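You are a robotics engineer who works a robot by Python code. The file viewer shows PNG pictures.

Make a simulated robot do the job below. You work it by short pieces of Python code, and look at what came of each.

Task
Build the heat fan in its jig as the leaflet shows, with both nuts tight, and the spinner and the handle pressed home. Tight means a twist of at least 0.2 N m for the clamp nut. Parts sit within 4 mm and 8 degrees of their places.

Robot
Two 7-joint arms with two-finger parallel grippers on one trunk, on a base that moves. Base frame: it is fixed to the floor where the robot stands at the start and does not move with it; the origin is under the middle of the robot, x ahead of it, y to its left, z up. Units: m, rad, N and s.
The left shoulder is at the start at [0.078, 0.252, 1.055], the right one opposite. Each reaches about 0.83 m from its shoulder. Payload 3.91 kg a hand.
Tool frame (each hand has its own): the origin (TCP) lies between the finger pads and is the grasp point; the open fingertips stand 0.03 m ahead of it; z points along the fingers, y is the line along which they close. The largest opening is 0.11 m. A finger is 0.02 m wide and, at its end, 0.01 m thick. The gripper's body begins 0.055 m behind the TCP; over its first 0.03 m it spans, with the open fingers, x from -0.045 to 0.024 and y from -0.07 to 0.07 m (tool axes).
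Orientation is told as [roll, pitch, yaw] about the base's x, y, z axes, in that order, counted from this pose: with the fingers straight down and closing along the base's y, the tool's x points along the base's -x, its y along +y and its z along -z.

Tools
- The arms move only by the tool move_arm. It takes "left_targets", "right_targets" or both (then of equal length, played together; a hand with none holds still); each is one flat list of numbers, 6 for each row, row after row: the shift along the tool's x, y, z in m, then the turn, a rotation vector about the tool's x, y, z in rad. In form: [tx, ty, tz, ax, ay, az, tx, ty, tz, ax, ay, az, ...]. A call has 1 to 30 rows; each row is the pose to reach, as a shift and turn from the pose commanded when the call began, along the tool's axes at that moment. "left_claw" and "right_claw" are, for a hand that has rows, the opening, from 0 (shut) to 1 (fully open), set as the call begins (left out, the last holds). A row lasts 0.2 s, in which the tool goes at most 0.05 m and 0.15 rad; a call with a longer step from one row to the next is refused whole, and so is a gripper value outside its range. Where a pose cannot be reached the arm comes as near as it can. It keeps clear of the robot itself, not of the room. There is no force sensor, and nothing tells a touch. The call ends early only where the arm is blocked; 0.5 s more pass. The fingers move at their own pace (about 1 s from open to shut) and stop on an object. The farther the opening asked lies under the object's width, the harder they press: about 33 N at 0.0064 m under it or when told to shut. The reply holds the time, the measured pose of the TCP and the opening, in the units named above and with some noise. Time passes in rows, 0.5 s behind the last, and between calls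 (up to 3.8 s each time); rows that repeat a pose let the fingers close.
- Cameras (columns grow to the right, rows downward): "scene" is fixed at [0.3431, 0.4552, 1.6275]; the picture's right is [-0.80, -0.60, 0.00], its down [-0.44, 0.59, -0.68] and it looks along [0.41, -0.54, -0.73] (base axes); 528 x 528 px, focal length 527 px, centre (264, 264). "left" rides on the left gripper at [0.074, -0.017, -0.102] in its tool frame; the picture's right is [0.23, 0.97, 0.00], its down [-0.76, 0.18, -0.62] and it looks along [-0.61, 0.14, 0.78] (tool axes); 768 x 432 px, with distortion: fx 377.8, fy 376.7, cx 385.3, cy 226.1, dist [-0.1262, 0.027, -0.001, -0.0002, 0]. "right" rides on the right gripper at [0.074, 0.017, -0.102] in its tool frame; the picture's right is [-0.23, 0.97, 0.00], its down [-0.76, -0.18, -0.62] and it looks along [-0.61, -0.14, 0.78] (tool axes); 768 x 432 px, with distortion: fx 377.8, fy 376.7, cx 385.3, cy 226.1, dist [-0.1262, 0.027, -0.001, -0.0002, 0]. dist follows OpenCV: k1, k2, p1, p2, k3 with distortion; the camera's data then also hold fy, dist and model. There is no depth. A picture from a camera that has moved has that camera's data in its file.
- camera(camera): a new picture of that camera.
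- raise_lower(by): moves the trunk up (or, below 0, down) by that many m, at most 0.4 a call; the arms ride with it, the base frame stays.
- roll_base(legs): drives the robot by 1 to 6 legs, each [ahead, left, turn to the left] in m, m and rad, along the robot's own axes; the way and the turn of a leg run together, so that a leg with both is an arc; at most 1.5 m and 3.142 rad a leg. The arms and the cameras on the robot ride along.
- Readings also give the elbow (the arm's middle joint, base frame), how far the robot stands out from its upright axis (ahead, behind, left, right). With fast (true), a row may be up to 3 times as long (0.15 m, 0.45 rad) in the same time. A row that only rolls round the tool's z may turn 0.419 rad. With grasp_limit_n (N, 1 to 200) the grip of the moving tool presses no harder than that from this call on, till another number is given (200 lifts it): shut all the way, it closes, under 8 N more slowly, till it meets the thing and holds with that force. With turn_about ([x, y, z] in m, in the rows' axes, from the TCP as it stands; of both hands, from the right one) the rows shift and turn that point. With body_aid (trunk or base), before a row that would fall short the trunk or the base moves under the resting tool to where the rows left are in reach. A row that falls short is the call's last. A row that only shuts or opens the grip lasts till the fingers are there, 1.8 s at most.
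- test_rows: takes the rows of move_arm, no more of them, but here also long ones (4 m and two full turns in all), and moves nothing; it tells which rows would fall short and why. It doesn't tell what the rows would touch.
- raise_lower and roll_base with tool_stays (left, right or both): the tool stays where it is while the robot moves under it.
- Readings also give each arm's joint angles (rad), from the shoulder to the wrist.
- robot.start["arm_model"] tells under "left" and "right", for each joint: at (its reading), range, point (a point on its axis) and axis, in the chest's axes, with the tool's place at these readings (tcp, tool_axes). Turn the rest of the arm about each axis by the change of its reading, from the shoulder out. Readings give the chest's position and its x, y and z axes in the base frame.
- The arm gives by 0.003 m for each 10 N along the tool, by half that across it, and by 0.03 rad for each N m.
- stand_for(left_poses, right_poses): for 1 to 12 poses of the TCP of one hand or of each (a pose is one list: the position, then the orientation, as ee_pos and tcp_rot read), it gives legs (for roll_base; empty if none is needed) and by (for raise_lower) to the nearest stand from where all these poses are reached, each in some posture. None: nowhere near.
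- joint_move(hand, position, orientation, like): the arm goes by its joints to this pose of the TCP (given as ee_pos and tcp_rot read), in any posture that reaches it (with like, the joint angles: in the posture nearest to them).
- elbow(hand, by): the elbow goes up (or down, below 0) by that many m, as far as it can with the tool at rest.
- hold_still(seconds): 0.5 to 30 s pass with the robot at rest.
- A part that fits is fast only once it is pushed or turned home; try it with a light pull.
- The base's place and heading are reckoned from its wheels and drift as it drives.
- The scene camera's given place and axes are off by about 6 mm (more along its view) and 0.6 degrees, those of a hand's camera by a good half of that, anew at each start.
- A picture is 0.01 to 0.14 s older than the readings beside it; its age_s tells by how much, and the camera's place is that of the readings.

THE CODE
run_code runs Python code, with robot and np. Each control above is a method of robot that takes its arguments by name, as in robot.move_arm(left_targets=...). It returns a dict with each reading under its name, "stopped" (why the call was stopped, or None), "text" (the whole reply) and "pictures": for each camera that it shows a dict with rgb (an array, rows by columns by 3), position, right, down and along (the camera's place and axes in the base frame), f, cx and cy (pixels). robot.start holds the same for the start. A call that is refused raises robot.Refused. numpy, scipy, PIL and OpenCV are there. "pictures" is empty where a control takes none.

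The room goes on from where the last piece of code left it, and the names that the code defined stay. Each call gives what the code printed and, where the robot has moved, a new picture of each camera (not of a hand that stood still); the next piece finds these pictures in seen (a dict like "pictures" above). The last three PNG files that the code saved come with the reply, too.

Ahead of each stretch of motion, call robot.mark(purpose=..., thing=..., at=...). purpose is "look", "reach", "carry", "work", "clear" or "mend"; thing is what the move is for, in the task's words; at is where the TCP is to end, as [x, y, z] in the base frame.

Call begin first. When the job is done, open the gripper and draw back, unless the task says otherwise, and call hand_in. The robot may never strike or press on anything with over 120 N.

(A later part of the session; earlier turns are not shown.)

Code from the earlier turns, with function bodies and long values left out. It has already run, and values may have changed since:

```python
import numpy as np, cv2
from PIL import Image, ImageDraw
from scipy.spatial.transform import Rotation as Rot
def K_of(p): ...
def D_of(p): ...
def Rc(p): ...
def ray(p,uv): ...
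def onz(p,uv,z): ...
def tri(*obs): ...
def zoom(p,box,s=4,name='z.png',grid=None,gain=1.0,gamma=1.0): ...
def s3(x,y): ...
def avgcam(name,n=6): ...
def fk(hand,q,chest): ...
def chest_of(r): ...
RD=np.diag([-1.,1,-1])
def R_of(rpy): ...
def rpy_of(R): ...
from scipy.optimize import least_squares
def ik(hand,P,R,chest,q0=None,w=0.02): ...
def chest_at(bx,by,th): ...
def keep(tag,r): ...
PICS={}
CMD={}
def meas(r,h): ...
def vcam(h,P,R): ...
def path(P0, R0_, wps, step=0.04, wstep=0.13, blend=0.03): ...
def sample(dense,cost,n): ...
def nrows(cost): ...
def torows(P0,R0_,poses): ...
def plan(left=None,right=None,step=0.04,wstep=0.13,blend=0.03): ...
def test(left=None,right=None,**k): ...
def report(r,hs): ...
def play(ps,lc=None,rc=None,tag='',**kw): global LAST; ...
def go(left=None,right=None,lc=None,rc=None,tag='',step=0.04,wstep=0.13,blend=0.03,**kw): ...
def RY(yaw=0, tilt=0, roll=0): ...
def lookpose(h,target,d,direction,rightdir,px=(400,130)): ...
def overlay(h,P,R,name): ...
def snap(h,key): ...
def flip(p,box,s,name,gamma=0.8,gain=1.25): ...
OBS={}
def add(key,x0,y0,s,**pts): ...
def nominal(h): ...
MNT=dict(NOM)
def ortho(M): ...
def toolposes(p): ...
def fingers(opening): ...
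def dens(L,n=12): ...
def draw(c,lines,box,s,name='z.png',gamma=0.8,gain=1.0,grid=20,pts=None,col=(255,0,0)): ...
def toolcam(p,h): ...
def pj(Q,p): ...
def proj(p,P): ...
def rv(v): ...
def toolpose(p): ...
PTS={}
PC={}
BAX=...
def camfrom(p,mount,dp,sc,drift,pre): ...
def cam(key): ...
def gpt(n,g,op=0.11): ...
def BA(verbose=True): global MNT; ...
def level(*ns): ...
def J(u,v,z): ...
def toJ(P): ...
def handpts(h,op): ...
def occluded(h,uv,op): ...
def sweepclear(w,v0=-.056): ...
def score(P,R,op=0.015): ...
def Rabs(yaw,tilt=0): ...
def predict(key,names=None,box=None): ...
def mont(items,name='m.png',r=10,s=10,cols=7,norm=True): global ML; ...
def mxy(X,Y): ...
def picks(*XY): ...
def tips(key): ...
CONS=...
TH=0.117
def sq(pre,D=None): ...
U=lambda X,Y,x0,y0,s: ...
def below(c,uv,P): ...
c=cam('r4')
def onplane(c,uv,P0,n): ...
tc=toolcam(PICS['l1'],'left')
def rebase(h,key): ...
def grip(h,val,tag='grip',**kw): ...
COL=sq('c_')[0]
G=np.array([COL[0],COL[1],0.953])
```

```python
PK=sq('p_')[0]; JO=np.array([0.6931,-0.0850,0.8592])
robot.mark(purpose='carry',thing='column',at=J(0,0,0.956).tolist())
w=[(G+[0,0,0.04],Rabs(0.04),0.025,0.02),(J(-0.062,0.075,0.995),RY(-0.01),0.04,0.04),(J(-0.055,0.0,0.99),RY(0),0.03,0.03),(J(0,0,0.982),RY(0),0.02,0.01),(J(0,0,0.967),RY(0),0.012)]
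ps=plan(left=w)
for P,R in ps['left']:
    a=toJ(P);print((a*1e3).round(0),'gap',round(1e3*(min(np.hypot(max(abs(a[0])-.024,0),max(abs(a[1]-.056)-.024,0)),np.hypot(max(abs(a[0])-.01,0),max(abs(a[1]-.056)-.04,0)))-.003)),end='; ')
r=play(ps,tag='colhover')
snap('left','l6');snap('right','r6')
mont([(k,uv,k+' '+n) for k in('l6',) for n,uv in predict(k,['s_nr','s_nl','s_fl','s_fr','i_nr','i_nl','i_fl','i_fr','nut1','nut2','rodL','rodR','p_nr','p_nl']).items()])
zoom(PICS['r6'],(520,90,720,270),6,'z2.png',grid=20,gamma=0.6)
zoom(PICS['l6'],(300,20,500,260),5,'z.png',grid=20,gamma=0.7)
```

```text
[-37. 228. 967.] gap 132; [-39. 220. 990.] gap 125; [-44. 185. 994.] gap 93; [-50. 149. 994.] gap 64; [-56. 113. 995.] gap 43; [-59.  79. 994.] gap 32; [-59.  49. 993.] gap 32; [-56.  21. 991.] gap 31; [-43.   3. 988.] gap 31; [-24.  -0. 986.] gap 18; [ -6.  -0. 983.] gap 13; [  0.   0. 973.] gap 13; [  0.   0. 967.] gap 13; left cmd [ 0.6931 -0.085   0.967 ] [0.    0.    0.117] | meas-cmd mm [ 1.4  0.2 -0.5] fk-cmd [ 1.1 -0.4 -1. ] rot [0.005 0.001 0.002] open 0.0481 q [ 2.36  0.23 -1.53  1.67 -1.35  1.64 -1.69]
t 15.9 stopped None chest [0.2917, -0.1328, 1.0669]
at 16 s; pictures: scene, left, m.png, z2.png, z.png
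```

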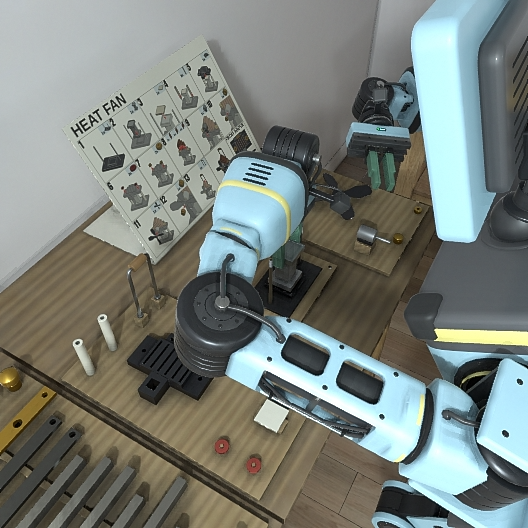

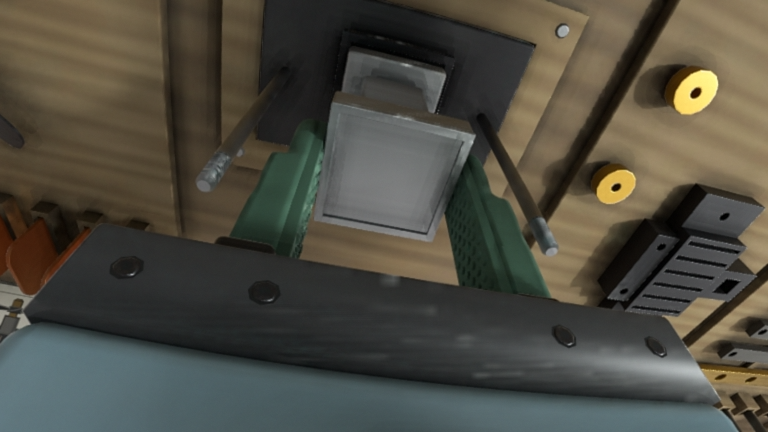

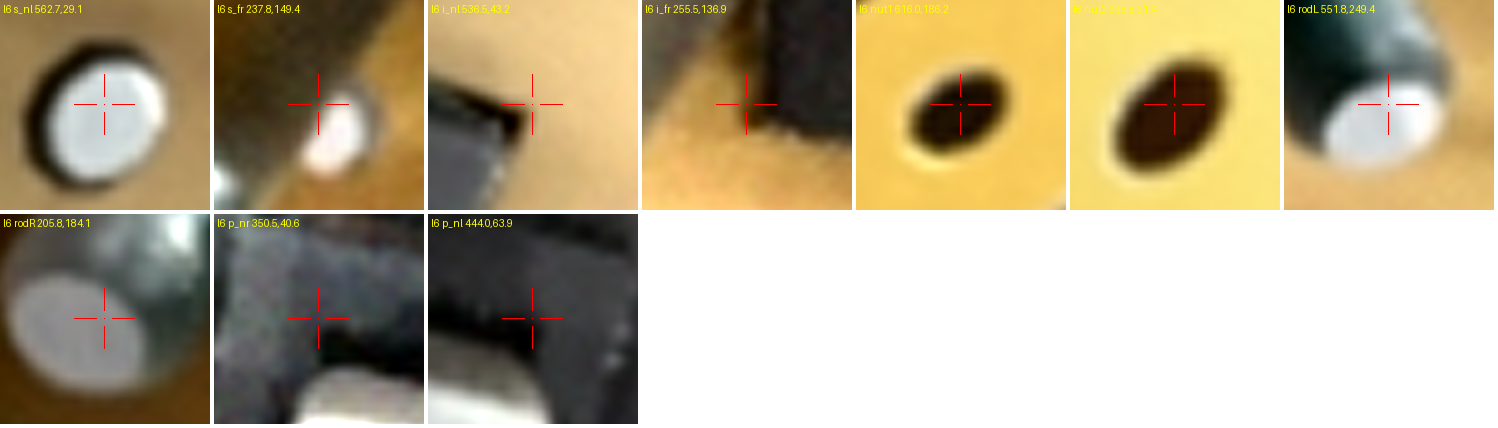

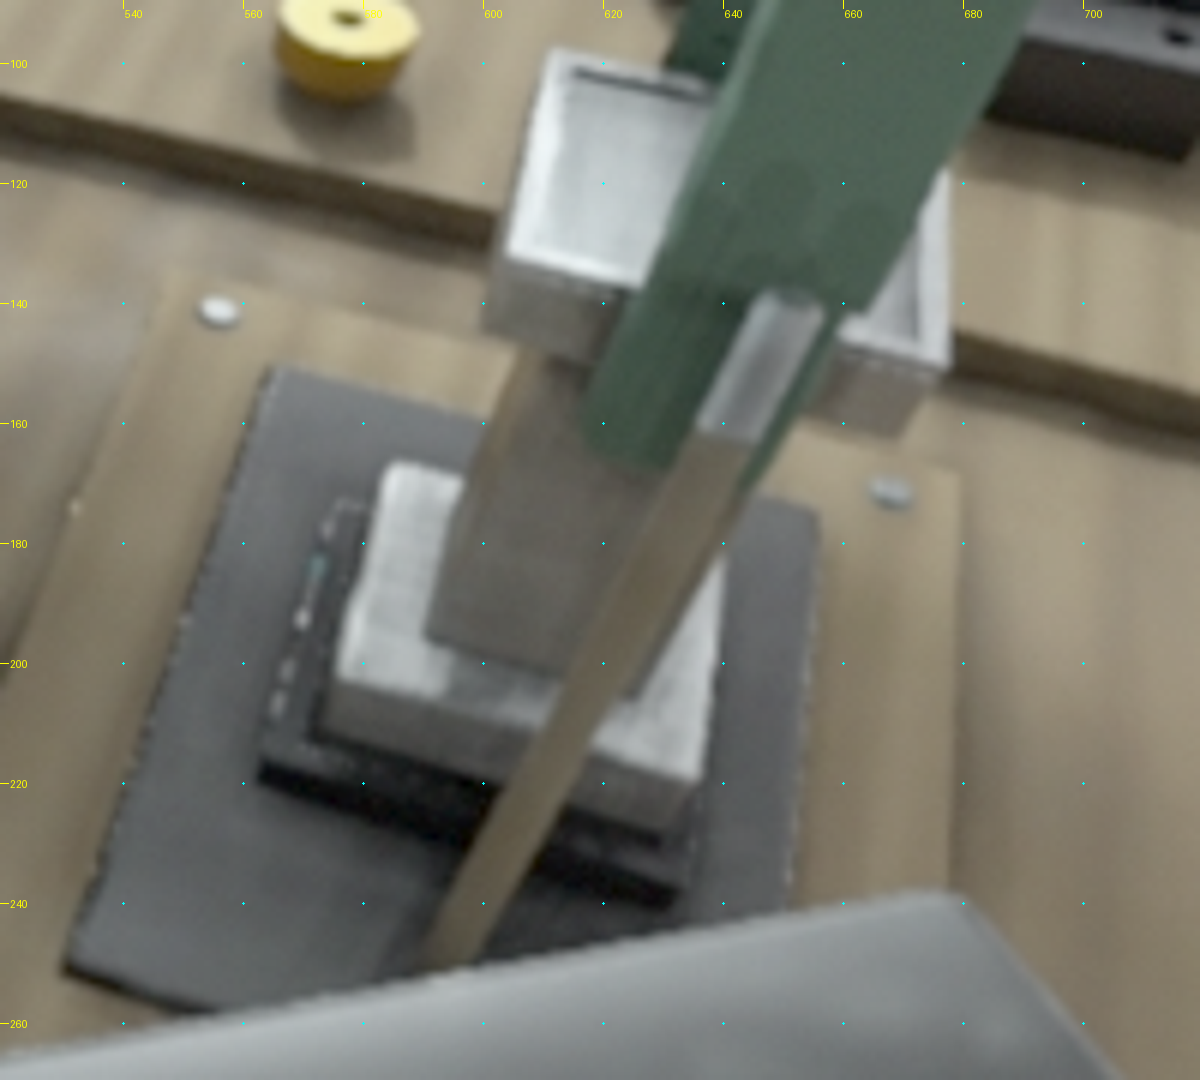

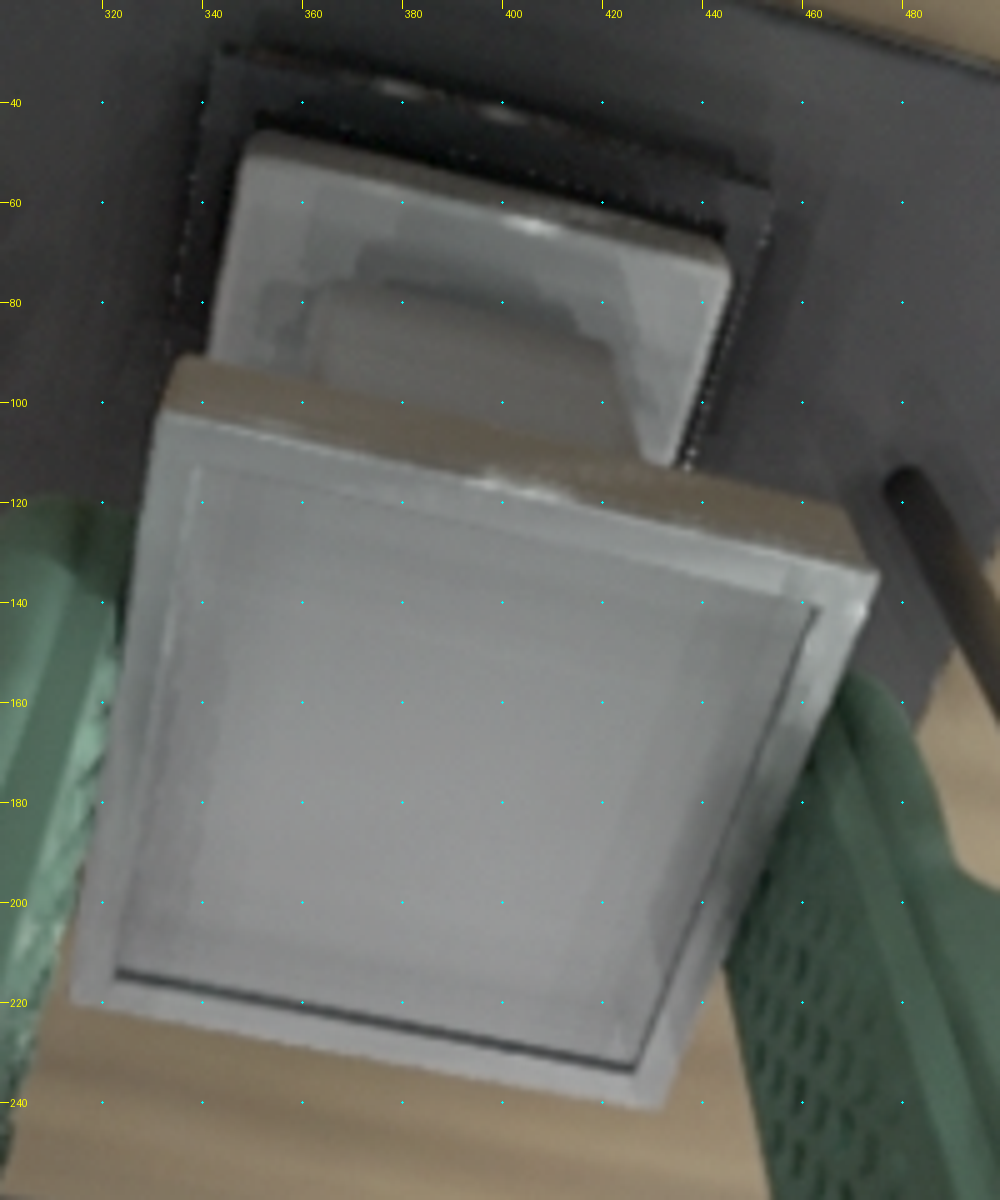

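```python
picks((104,119),(333,133),(527,112),(741,129),(958,113),(1170,116),(1384,125),(77,333))
add('l6',300,20,5,p_nr=(255,111),p_nl=(724,226),bL=(907,483))
LOC={}
def locate(key,obs=None,sig=0.4,quiet=False,ps=0.0006,rs=0.0012):
    obs=obs or LOC.get(key) or OBS[key];LOC[key]=obs;p=PICS[key];ns=[n for n in obs if n in PTS]
    X=np.array([PTS[n] for n in ns]);uv=np.array([obs[n] for n in ns])
    def f(dp): return np.r_[(proj(camfrom(p,BAX[p['hand']],dp,None,None,False),X)-uv).ravel()/sig,dp/np.array([ps]*3+[rs]*3)]
    s=least_squares(f,np.zeros(6),x_scale=.001,loss='soft_l1',f_scale=1.5);PC[key]=s.x
    e=s.fun[:-6].reshape(-1,2)*sig
    if not quiet: print('locate',key,len(ns),'rms',np.sqrt((e**2).mean()).round(2),(s.x*1e3).round(1),[(n,x.round(1).tolist()) for n,x in zip(ns,e) if np.linalg.norm(x)>1])
def gray(p): return cv2.cvtColor(p['rgb'],cv2.COLOR_RGB2GRAY).astype(np.float32)
def retrack(new,old,names,r=6,w=5,thr=0.85):
    a,b=gray(PICS[old]),gray(PICS[new]);src=LOC.get(old) or OBS[old];src=OBS.get(old,src);out={}
    c0,c1=cam(old),cam(new)
    for n in names:
        if n not in src: continue
        uv=src[n];g=uv+proj(c1,PTS[n])[0]-proj(c0,PTS[n])[0]
        T=cv2.getRectSubPix(a,(2*r+1,2*r+1),tuple(map(float,uv)));S=cv2.getRectSubPix(b,(2*(r+w)+1,)*2,tuple(map(float,g)))
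        m=cv2.matchTemplate(S,T,cv2.TM_CCOEFF_NORMED);_,v,_,(x,y)=cv2.minMaxLoc(m)
        if v<thr or x in(0,2*w) or y in(0,2*w): continue
        dx=0.5*(m[y,x-1]-m[y,x+1])/(m[y,x-1]-2*v+m[y,x+1]);dy=0.5*(m[y-1,x]-m[y+1,x])/(m[y-1,x]-2*v+m[y+1,x])
        out[n]=g+[x+dx-w,y+dy-w]
    return out
sd=BA()
STAT=['s_nr','s_nl','s_fl','o_nl','o_fl','i_nr','i_nl','i_fl','rodL','rodR']
locate('r6',retrack('r6','r4',STAT+['nut2','w1','w2','m_nr','m_fr','hh_f','hr_f']))
def fitrigid(model,obs,x0,prior=None,sig=0.5,quiet=False):
    # model: name->xyz in part frame; obs: [(key,name,uv)]; x0=[x,y,z,rx,ry,yaw]
    x0=np.array(x0,float);prior=np.array(prior or [.01,.01,.01,.01,.01,.1]);cs={k:cam(k) for k,_,_ in obs}
    def f(x):
        R=Rot.from_euler('xyz',x[3:]).as_matrix()
        return np.r_[np.concatenate([proj(cs[k],x[:3]+R@np.array(model[n]))[0]-uv for k,n,uv in obs])/sig,(x-x0)/prior]
    s=least_squares(f,x0,x_scale=.001,loss='soft_l1',f_scale=2)
    e=s.fun[:-6].reshape(-1,2)*sig
    if not quiet: print('fit rms',np.sqrt((e**2).mean()).round(2),[(o[0],o[1],x.round(1).tolist()) for o,x in zip(obs,e) if np.linalg.norm(x)>1],'J',(toJ(s.x[:3])*1e3).round(2),'tilt',s.x[3:5].round(4),'yaw-TH',round(s.x[5]-TH,4))
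    return s.x
def ob(key,x0,y0,s,**pts): return [(key,n,np.array(U(X,Y,x0,y0,s))) for n,(X,Y) in pts.items()]
def square(pre,hx,hy,z): return {pre+'nr':[-hx,-hy,z],pre+'nl':[-hx,hy,z],pre+'fl':[hx,hy,z],pre+'fr':[hx,-hy,z]}
MCOL={**square('c_',.0241,.0241,.08),**square('f_',.0237,.0237,.01),**square('t_',.0208,.0208,.08)}
o=ob('l6',300,20,5,c_nr=(160,409),c_nl=(881,573),c_fl=(663,1110),c_fr=(70,1000),t_fr=(114,977),t_fl=(636,1075),t_nl=(822,607),f_nr=(245,150),f_nl=(733,268))+ob('r6',520,90,6,c_nl=(552,47),c_nr=(502,258),c_fr=(950,368),f_nl=(388,460),f_nr=(333,678),f_fr=(699,778))
x=fitrigid(MCOL,o,[*J(0,0,.874),0,0,TH])
print('pocket',toJ(sq('p_')[0])*1e3,sq('p_')[1:],'rods',toJ(PTS['rodL'])*1e3,toJ(PTS['rodR'])*1e3,'tcp',toJ(cam('l6')['P'])*1e3,rpy_of(cam('l6')['R']))
```

```text
left [-5.5 -0.2  0.2 -0.1  1.6 -5.8] +- [0.3 0.2 0.5 0.9 1.3 1. ]
right [-1.  -2.8 -0.7  5.6  2.1  0.3] +- [0.3 0.1 0.5 0.7 1.3 0.9]
scene [-5.3  3.1 -5.5  3.2  3.5 -9.6] +- [2.3 1.9 2.4 2.3 3.  1.5]
drift [-2.1  0.1  3.3] +- [0.8 1.3 1.9]
g [  9.6   0.8  29.5  22.9  25.4  46.2 -64.2  23.  -64.3] +- [0.1 0.1 0.5 0.3 0.2 0.3 0.5 0.3 0.5]
l1 rms 0.24 [] [ 0.2  0.   0.5  0.4 -0.4 -0.1]
r1 rms 0.3 [] [ 0.2  0.3  0.1  0.2 -0.2 -0.5]
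s0 rms 0.28 [] 
l0 rms 0.29 [] [-0.3 -0.1 -0.1 -0.2  0.6 -0.1]
r0 rms 0.39 [] [ 0.3  0.1  0.1  0.2 -0.1 -0.2]
l4 rms 0.18 [] [-0.2 -0.1  0.  -0.4  0.4  0.7]
r4 rms 0.3 [] [ 0.1 -0.1 -0.3 -0.1 -0.1 -0. ]
l6 rms 0.22 [] [-0.4 -0.1 -0.2 -0.1  0.2 -0.2]
gleft rms 0.28 [] 
gright rms 0.27 [] 
locate r6 10 rms 0.22 [ 0.3  0.2 -0.1 -0.6  0.2  1.4] []
fit rms 0.46 [('l6', 'c_fr', [-0.8, 0.7]), ('r6', 'f_nr', [0.8, -0.6]), ('r6', 'f_fr', [-0.8, 0.6])] J [  0.11  -0.15 872.95] tilt [-0.0009  0.0023] yaw-TH 0.0041
pocket [  0.1079  -0.1324 869.022 ] (np.float64(0.11757652243870802), np.float64(0.04817044886314392), np.float64(0.04849021883924033)) rods [  0.1186  56.0164 976.7507] [  0.0501 -55.9053 976.7988] tcp [  0.6023  -0.1055 966.0833] [0.0042 0.0005 0.118 ]
at 16 s; pictures: none, as the robot has not moved
```

```python
rebase('left','l6')
P,R=CMD['left']
r=go(left=[(P+[0,0,-0.0105],rv([0,0,-0.003])@R)],step=0.005,tag='colseat')
snap('left','l7');snap('right','r7')
locate('r7',retrack('r7','r4',STAT+['nut2','w1','w2','m_nr','m_fr','hh_f','hr_f']))
def boxlines(x,hx,hy,z0,z1):
    R=Rot.from_euler('xyz',x[3:]).as_matrix();c=np.array([[-hx,-hy],[-hx,hy],[hx,hy],[hx,-hy],[-hx,-hy]])
    return [x[:3]+np.c_[c,[z]*5]@R.T for z in {z0,z1}]
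xs=np.r_[J(0,0,.863),0,0,TH]
draw(cam('r7'),boxlines(xs,.0241,.0241,.08,.08)+boxlines(xs,.0237,.0237,.01,.01),(540,90,700,260),6,gamma=0.6)
```

```text
rebase [ 0.61 -0.03 -0.92] [4.1 1.  1. ]
left cmd [ 0.6937 -0.085   0.9556] [0.004 0.    0.115] | meas-cmd mm [-1.6  0.3  0.9] fk-cmd [ 0.1 -0.4  0.8] rot [-0.001 -0.001  0.004] open 0.0481 q [ 2.34  0.23 -1.54  1.68 -1.37  1.63 -1.69]
t 16.8 stopped None chest [0.2917, -0.1328, 1.0669]
locate r7 10 rms 0.4 [ 0.2  0.5 -0.2 -0.7  0.  -0. ] []
at 17 s; pictures: scene, left, z.png
```

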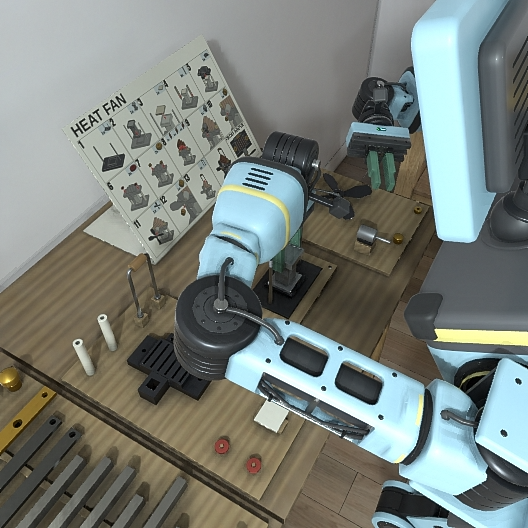

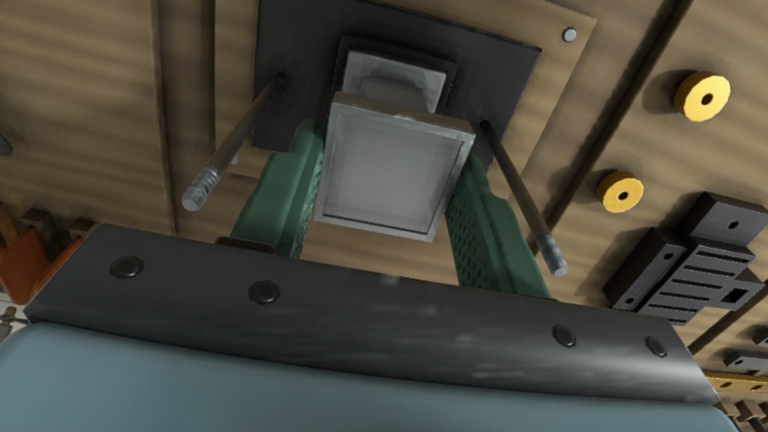

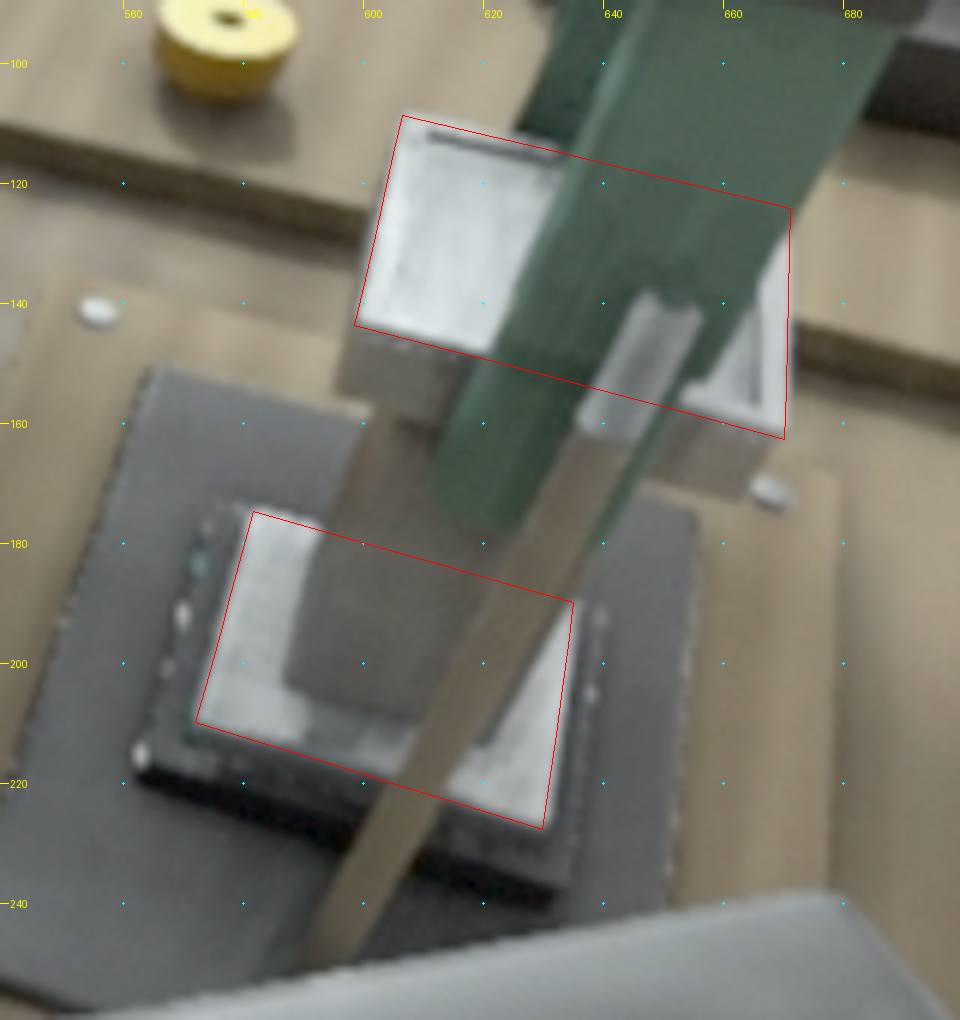

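```python
robot.mark(purpose='clear',thing='column',at=J(-0.05,0,0.985).tolist())
P,R=CMD['left']
r=grip('left',0.54)
MOD,myaw,_,_=sq('m_')
robot.mark(purpose='reach',thing='module',at=[MOD[0],MOD[1],0.898])
w=[(J(-0.012,0,0.985),RY(0),0.02,0.015),(J(-0.06,0.005,0.992),RY(0),0.03,0.03),(MOD+[0,-0.02,0.10],Rabs(myaw),0.04,0.04),(MOD+[0,0,0.055],Rabs(myaw),0.025)]
r=go(left=w,tag='modpre')
snap('left','l8');snap('right','r8')
mont([(k,uv,k+' '+n) for k in('l8',) for n,uv in predict(k,['m_nr','m_nl','m_fl','m_fr','nut1','nut2','w1','w2','s_nl','hr_n','hh_n']).items()])
zoom(PICS['l8'],(320,40,480,200),6,'z.png',grid=20,gamma=1.0)
zoom(PICS['r8'],(510,20,590,80),12,'z2.png',grid=20,gamma=0.7)
```

```text
left cmd [ 0.6937 -0.085   0.9556] [0.004 0.    0.115] | meas-cmd mm [-1.2  0.4  0.2] fk-cmd [ 0.4 -0.   0. ] rot [-0.003 -0.002  0.005] open 0.0597 q [ 2.34  0.23 -1.54  1.68 -1.37  1.63 -1.69]
t 17.3 stopped None chest [0.2916, -0.1328, 1.0669]
left cmd [0.5522 0.1516 0.9256] [0.    0.    0.113] | meas-cmd mm [-2.5  1.  -0.3] fk-cmd [-1.2  1.7 -0.1] rot [-0.001  0.004  0.002] open 0.0597 q [ 2.25  1.13 -1.46  2.43 -1.38  1.67 -1.83]
t 20.1 stopped None chest [0.2919, -0.1324, 1.0676]
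at 20 s; pictures: scene, left, m.png, z.png, z2.png
```

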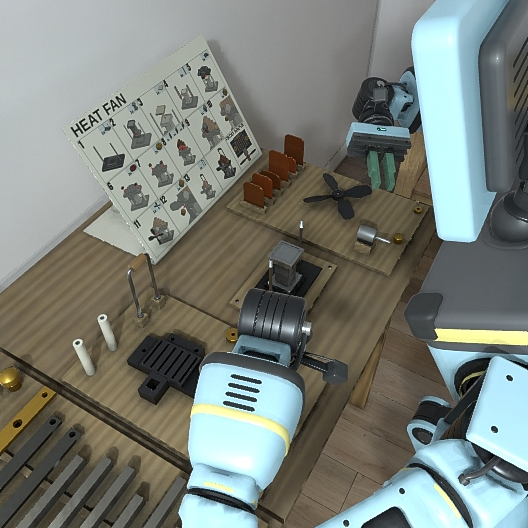

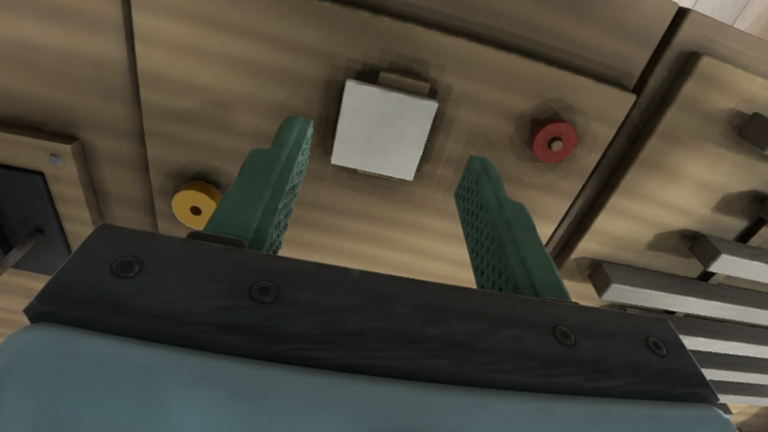

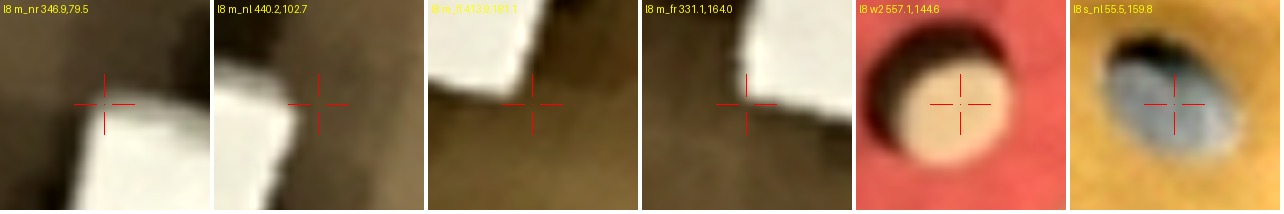

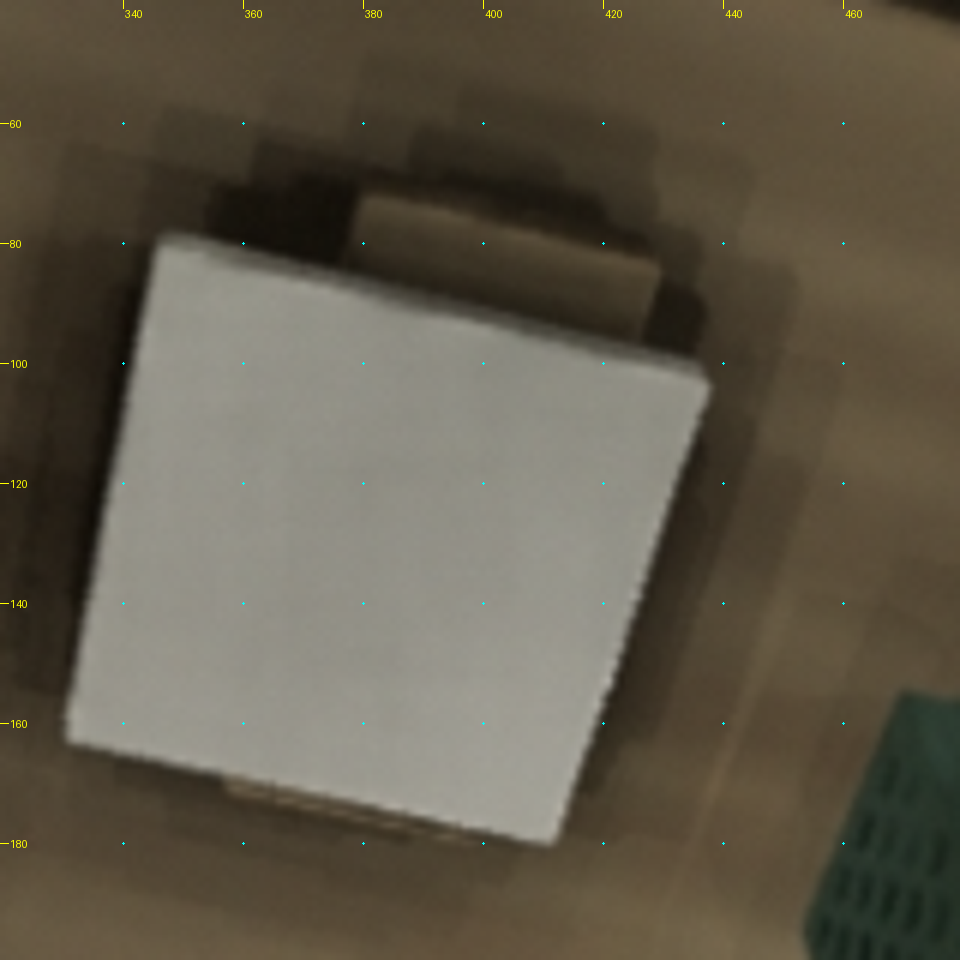

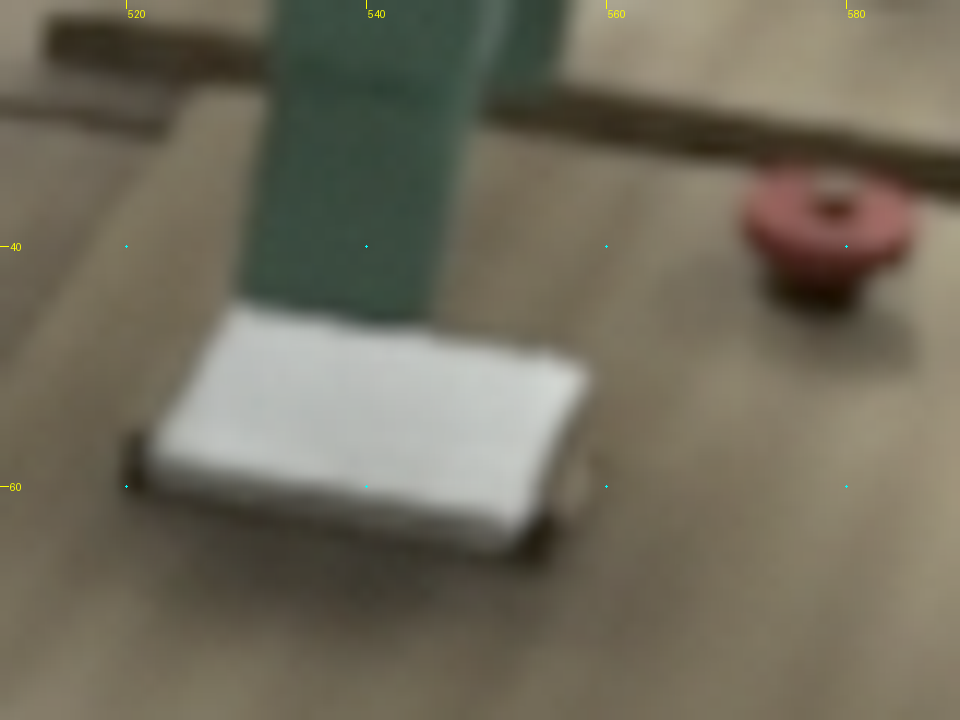

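```python
picks((92,109),(299,108),(515,98),(740,99),(955,112),(1172,101))
OBS['l8']['nut2']=np.array([195.5,210.5])
def blob(key,uv,r=6,dark=True):
    g=gray(PICS[key]);uv=np.array(uv,float)
    for _ in range(4):
        T=cv2.getRectSubPix(g,(2*r+1,2*r+1),tuple(map(float,uv)));lo,hi=np.percentile(T,[3,80] if dark else [20,97])
        w=np.clip(((hi*0.7+lo*0.3)-T)/(0.4*(hi-lo)),0,1) if dark else np.clip((T-(lo*0.7+hi*0.3))/(0.4*(hi-lo)),0,1)
        yy,xx=np.mgrid[-r:r+1,-r:r+1];w=w*(xx**2+yy**2<=r*r);uv=uv+[(w*xx).sum()/w.sum(),(w*yy).sum()/w.sum()]
    return uv
OBS['l8']['nut2']=blob('l8',(195.5,210.5),10);print(OBS['l8']['nut2'],proj(cam('l8'),PTS['nut2']))
sd=BA(False);print(PC['l8']*1e3,BAX['left']*1e3)
MOD,myaw,a,b=sq('m_');print(MOD,myaw,a,b)
rebase('left','l8')
Gm=np.array([MOD[0],MOD[1],MOD[2]-0.0032+0.0297])
r=go(left=[(Gm,Rabs(myaw))],step=0.014,tag='moddown')
snap('left','l9');snap('right','r9')
locate('r9',retrack('r9','r4',STAT+['nut2','w1','hh_f','hr_f']))
def fingerlines(P,R,op): return [P+L@R.T for L in fingers(op)]
draw(cam('r9'),fingerlines(*CMD['left'],0.06),(510,20,590,80),12,gamma=0.7)
```

```text
[195.3778 210.4216] [[196.0797 210.2642]]
[-0.1452  0.2581  0.1604 -0.2062 -0.1293  0.209 ] [-5.4377 -0.2005  0.1799  0.1836  1.4293 -5.6787]
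[0.5522 0.1513 0.8707] 0.11221764467305867 0.040328384642750806 0.040220318028458976
rebase [-2.    1.78  0.34] [-2.4  3.3  4.2]
left cmd [0.5522 0.1513 0.8972] [0.    0.    0.112] | meas-cmd mm [ 1.1 -1.9 -1.5] fk-cmd [ 0.8 -1.4 -1.9] rot [-0.002  0.003 -0.004] open 0.0597 q [ 2.25  1.12 -1.57  2.43 -1.46  1.6  -1.84]
t 21.3 stopped None chest [0.291, -0.1326, 1.0651]
locate r9 8 rms 0.21 [ 0.4  0.1  0.1 -0.5 -0.2  0.6] []
at 21 s; pictures: scene, left, z.png
```

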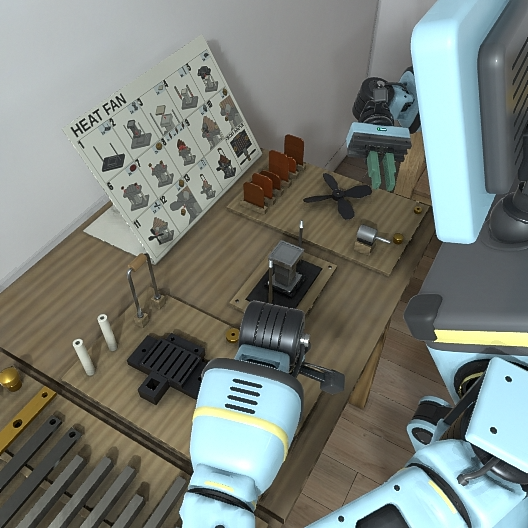

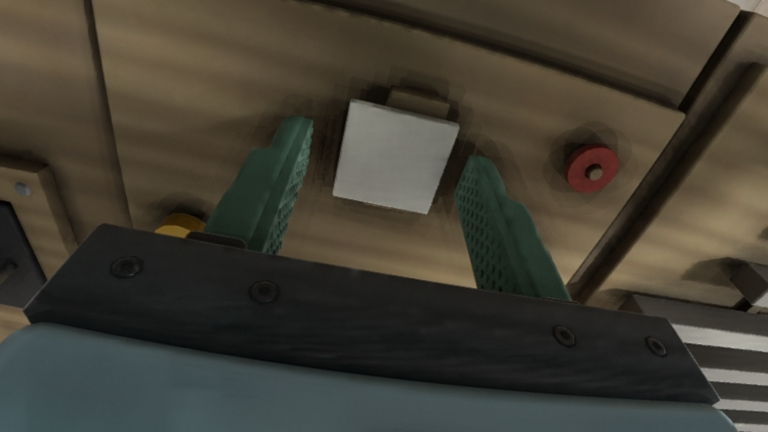

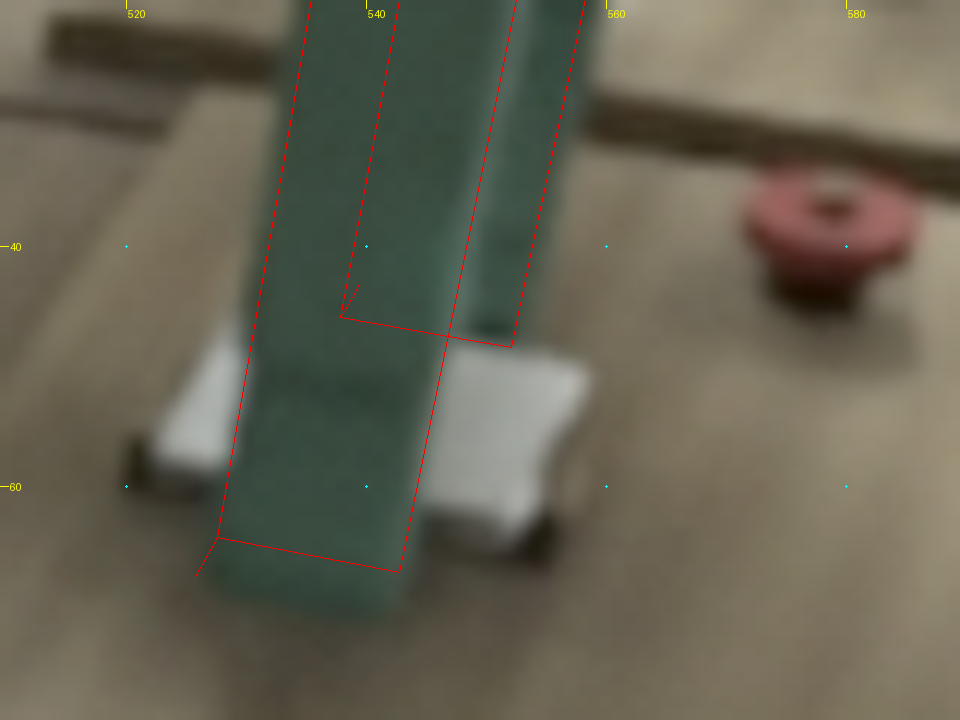

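```python
from scipy.ndimage import map_coordinates, gaussian_filter
def chan(p,mode):
    a=p['rgb'].astype(np.float32)
    if mode=='gray': g=a.mean(2)
    elif mode=='log': g=60*np.log(a.mean(2)+8)
    elif mode=='red': g=150*(a[...,0]-a[...,1])/(a.sum(2)/3+15)
    elif mode=='yellow': g=150*(a[...,0]-a[...,2])/(a.sum(2)/3+15)
    elif mode=='green': g=150*(a[...,1]-a[...,0])/(a.sum(2)/3+15)
    return gaussian_filter(g,0.6)
def edgefit(fn,x0,prior,wins=(5,3,2,1.5),mode='gray',thr=1.5,show=None,quiet=False,cams=None,sig=0.5):
    # fn(x)-> list of (key, Nx3 points in order, polarity[,mode]); polarity +1: brighter on the right-hand side (image) of travel
    x0=np.array(x0,float);x=x0.copy();prior=np.array(prior,float)
    cv=fn(x);cs={c[0]:(cams or {}).get(c[0]) or cam(c[0]) for c in cv};G={}
    for w in wins:
        tg=[]
        for c in fn(x):
            k,P,pol=c[:3];md=c[3] if len(c)>3 else mode
            uv=proj(cs[k],P);t=np.gradient(uv,axis=0);t/=np.linalg.norm(t,axis=1)[:,None]+1e-9;n=np.stack([-t[:,1],t[:,0]],1)
            s=np.arange(-w-.5,w+.51,0.25);Q=uv[:,None]+s[None,:,None]*n[:,None]
            def prof(g): return sum(map_coordinates(g,[Q[...,1]+d*t[:,1:2],Q[...,0]+d*t[:,0:1]],order=1,mode='nearest') for d in(-1,0,1))/3
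            if md=='rgb':
                if (k,md) not in G:G[k,md]=[gaussian_filter(PICS[k]['rgb'][...,i].astype(np.float32),.6) for i in range(3)]
                d=np.sqrt(sum((lambda v:(v[:,4:]-v[:,:-4]))(prof(g))**2 for g in G[k,md])/3)
            else:
                if (k,md) not in G:G[k,md]=chan(PICS[k],md)
                v=prof(G[k,md]);d=v[:,4:]-v[:,:-4];d=np.abs(d) if pol==0 else d*pol
            ss=s[2:-2];i=np.argmax(d*np.exp(-0.25*(ss/w)**2),1);ii=np.clip(i,1,len(ss)-2);ar=np.arange(len(i))
            a,b,c_=d[ar,ii-1],d[ar,ii],d[ar,ii+1];off=ss[ii]+0.25*np.clip(0.5*(a-c_)/np.minimum(a-2*b+c_,-1e-6),-1,1)
            ok=(b>thr)&(i==ii)&(uv[:,0]>2)&(uv[:,1]>2)&(uv[:,0]<PICS[k]['rgb'].shape[1]-3)
            tg.append((uv+off[:,None]*n,n,ok))
        def f(x): return np.r_[np.concatenate([(((proj(cs[c[0]],c[1])-q)*n).sum(1))[ok] for c,(q,n,ok) in zip(fn(x),tg)])/sig,(x-x0)/prior]
        s_=least_squares(f,x,x_scale=prior,loss='cauchy',f_scale=1.5);x=s_.x
    e=s_.fun[:-len(x)]*sig
    if not quiet: print('edgefit n',len(e),'of',sum(len(t[2]) for t in tg),'med|e|',np.median(np.abs(e)).round(2),'out',int((np.abs(e)>1).sum()))
    if show:
        ims=[]
        for k in cs:
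            uv=np.concatenate([proj(cs[k],c[1]) for c in fn(x) if c[0]==k]);lo=np.maximum(np.floor(uv.min(0)-14),0).astype(int);hi=np.ceil(uv.max(0)+14).astype(int)
            s=int(np.clip(700//max(hi-lo),2,12));box=(*lo,*hi);im=zoom(PICS[k],box,s,None,gamma=.7);d=ImageDraw.Draw(im)
            for c,(q,n,ok) in zip(fn(x),tg):
                if c[0]!=k: continue
                d.line([tuple((u-lo+.5)*s) for u in proj(cs[k],c[1])],fill=(255,0,0))
                for u in q[ok]: X,Y=(u-lo+.5)*s;d.rectangle([X-1,Y-1,X,Y],fill=(0,255,255))
            ims.append(im)
        hcat(ims,show)
    return x
def hcat(ims,name):
    M=Image.new('RGB',(sum(i.width+4 for i in ims),max(i.height for i in ims)),(255,255,255));X=0
    for i in ims:M.paste(i,(X,0));X+=i.width+4
    M.save(name)
def seg(a,b,n=10,m=0.08): a=np.array(a,float);b=np.array(b,float);return a+np.linspace(m,1-m,n)[:,None]*(b-a)
def pose6(x): return x[:3],Rot.from_euler('xyz',x[3:6]).as_matrix()
def rectedges(key,x,hx,hy,z,pol,sides='nlfr',n=10,m=.08):
    P,R=pose6(x);c=[P+R@np.array(v) for v in([-hx,-hy,z],[-hx,hy,z],[hx,hy,z],[hx,-hy,z],[-hx,-hy,z])]
    return [(key,seg(c[i],c[i+1],n,m),pol) for i,s in enumerate('nlfr') if s in sides]
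for k in('l8','l9'):
    x=edgefit(lambda x:rectedges(k,x,.02,.02,0,1),[*MOD,0,0,myaw],[.003,.003,.003,.002,.002,.02],show='z.png')
    c=cam(k);print(k,x,'in tool',(c['R'].T@(x[:3]-c['P'])*1e3).round(2),'yaw',x[5]-rpy_of(c['R'])[2])
```

```text
edgefit n 40 of 40 med|e| 0.13 out 0
l8 [0.552  0.151  0.8711 0.0001 0.0004 0.1077] in tool [-1.78 -2.41 54.82] yaw -0.009051459207892257
edgefit n 40 of 40 med|e| 0.1 out 0
l9 [0.5519 0.1512 0.8709 0.0001 0.0002 0.1059] in tool [ 0.96  1.31 25.06] yaw -0.0019843686749126954
at 21 s; pictures: z.png
```

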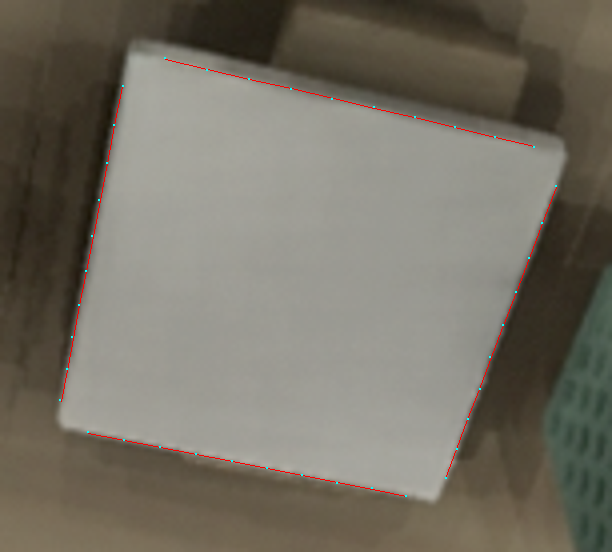

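```python
P,R=CMD['left']
r=go(left=[(P+R@np.array([0.0008,0.0011,-0.0016]),R)],tag='modadj')
r=grip('left',0.0)
snap('left','l10')
def toolframe(key):
    p=PICS[key];h=p['hand'];t,M=MNT[h];d=dict(p);Rr=RD
    d.update(position=Rr@t,right=(Rr@M)[:,0],down=(Rr@M)[:,1],along=(Rr@M)[:,2]);return d   # frame: TCP origin, x ahead, y left, z up when the fingers point down
x=edgefit(lambda x:rectedges('l10',x,.02,.02,0,1,'nf')+rectedges('l10',x,.02,.02,0,1,'lr',m=.05),[0,0,-.0265,0,0,0],[.003,.003,.003,.01,.01,.02],show='z.png',cams={'l10':toolframe('l10')})
print(x*1e3)
```

```text
left cmd [0.5513 0.1523 0.8988] [0.    0.    0.112] | meas-cmd mm [ 1.2 -1.9 -1.4] fk-cmd [ 1.5 -1.8 -1.3] rot [-0.002  0.003 -0.002] open 0.0597 q [ 2.25  1.12 -1.56  2.43 -1.45  1.6  -1.84]
t 21.8 stopped None chest [0.291, -0.1326, 1.065]
left cmd [0.5513 0.1523 0.8988] [0.    0.    0.112] | meas-cmd mm [ 0.8 -2.1 -1.3] fk-cmd [ 0.6 -1.7 -1.5] rot [ 0.004 -0.005 -0.004] open 0.0389 q [ 2.25  1.12 -1.56  2.44 -1.46  1.61 -1.83]
t 22.6 stopped None chest [0.291, -0.1327, 1.065]
edgefit n 38 of 40 med|e| 0.15 out 2
[ -0.221   -0.0746 -27.4606   1.5715   1.3098   5.0724]
at 23 s; pictures: scene, left, z.png
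```

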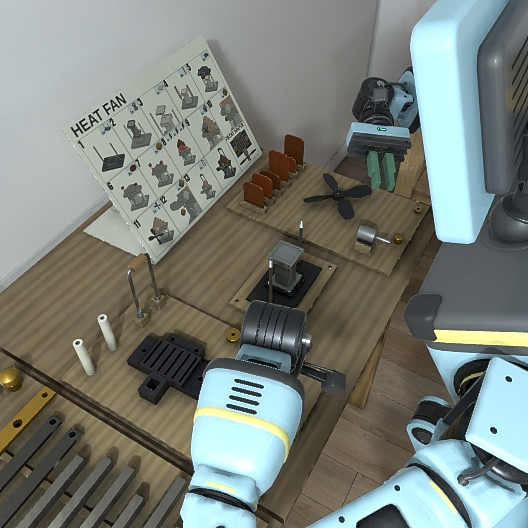

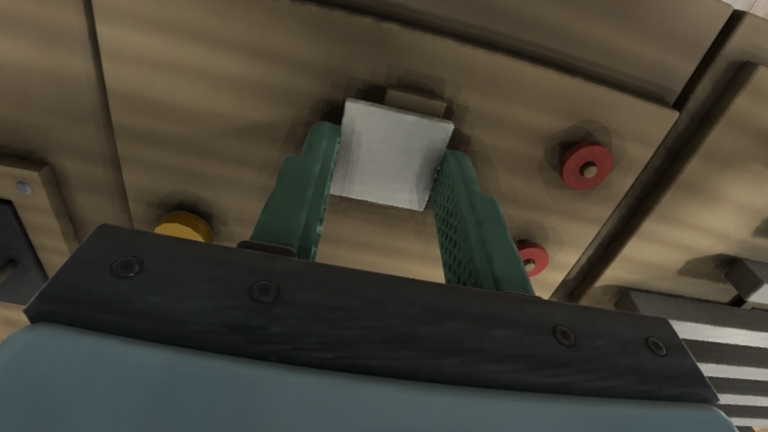

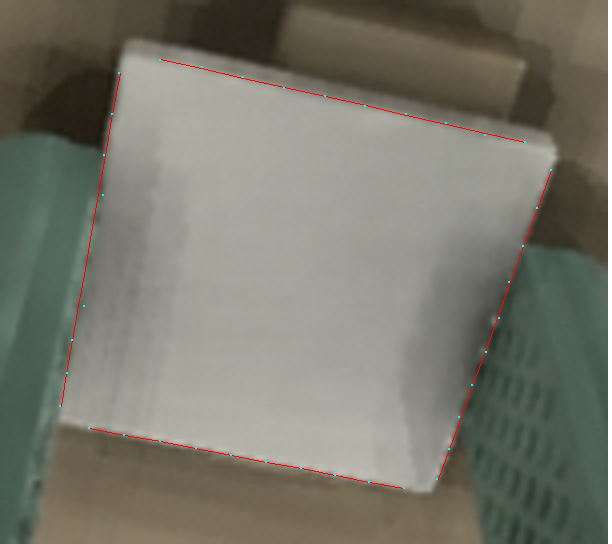

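```python
OFFS={'left':np.array([-1.24,1.54,-0.41,-1.0,1.7,2.9])*1e-3,'right':np.array([0.68,1.24,0.66,-0.3,-4.5,-1.3])*1e-3}
def setbase(h,off):
    d=np.array(off)-OFFS[h];CMD[h]=(CMD[h][0]+d[:3],rv(d[3:])@CMD[h][1]);OFFS[h]=np.array(off,float)
def rebase(h,key):
    c=cam(key);d=np.r_[c['P']-CMD[h][0],Rot.from_matrix(c['R']@CMD[h][1].T).as_rotvec()];setbase(h,OFFS[h]+d);print('rebase',(d*1e3).round(1),'total',(OFFS[h]*1e3).round(1))
OJ_L=np.array([0.76,-0.24,-0.75,1.4,-1.6,-1.3])*1e-3
setbase('left',OJ_L)
robot.mark(purpose='carry',thing='module',at=J(0,0,0.973).tolist())
P,R=CMD['left']
w=[(P+[0,0,0.05],R,0.025,0.025),(J(-0.066,0.08,0.99),RY(0),0.04,0.04),(J(-0.055,0.0,0.993),RY(0),0.03,0.03),(J(0,0,0.991),RY(0),0.02,0.008),(J(0,0,0.979),RY(0),0.01)]
r=go(left=w,tag='modhover')
snap('left','l11');snap('right','r11')
locate('r11',retrack('r11','r4',STAT+['nut2','w1','w2','hh_f','hr_f']))
locate('l11',retrack('l11','l6',['s_nl','i_nl','i_fr','s_fr','rodL','rodR','nut1','nut2'],thr=0.75))
xm=edgefit(lambda x:rectedges('l11',x,.02,.02,0,1,'nf')+rectedges('l11',x,.02,.02,0,1,'lr',m=.05),[0,0,-.0275,0,0,0],[.003,.003,.001,.01,.01,.02],cams={'l11':toolframe('l11')})
c=cam('l11');print(xm*1e3,'module top in J',toJ(c['P']+c['R']@RD@xm[:3])*1e3,rpy_of(c['R']))
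xs=np.r_[J(0,0,.863),0,0,TH]
hcat([draw(cam('l11'),boxlines(xs,.0241,.0241,.08,.08),(310,60,490,240),4,None,gamma=.8),draw(cam('r11'),boxlines(xs,.0241,.0241,.08,.08),(585,85,685,185),7,None,gamma=.8)],'z.png')
```

```text
left cmd [ 0.6931 -0.085   0.979 ] [0.    0.    0.117] | meas-cmd mm [-1.3  0.3  0.4] fk-cmd [-2.5  0.3 -1.1] rot [-0.003  0.003  0.   ] open 0.0389 q [ 2.38  0.23 -1.5   1.66 -1.33  1.67 -1.69]
t 25.9 stopped None chest [0.2909, -0.1322, 1.0615]
locate r11 7 rms 0.24 [ 0.6  0.2 -0.3 -0.5 -0.3  1.2] []
locate l11 7 rms 0.24 [ 0.4  0.6 -0.4  1.   0.1  0.1] []
edgefit n 35 of 40 med|e| 0.24 out 2
[ -0.9575   0.0687 -27.7049 -12.7112 -78.9925  -5.6372] module top in J [ -2.1771   0.8286 950.8903] [-0.0032  0.003   0.1177]
at 26 s; pictures: scene, left, z.png
```

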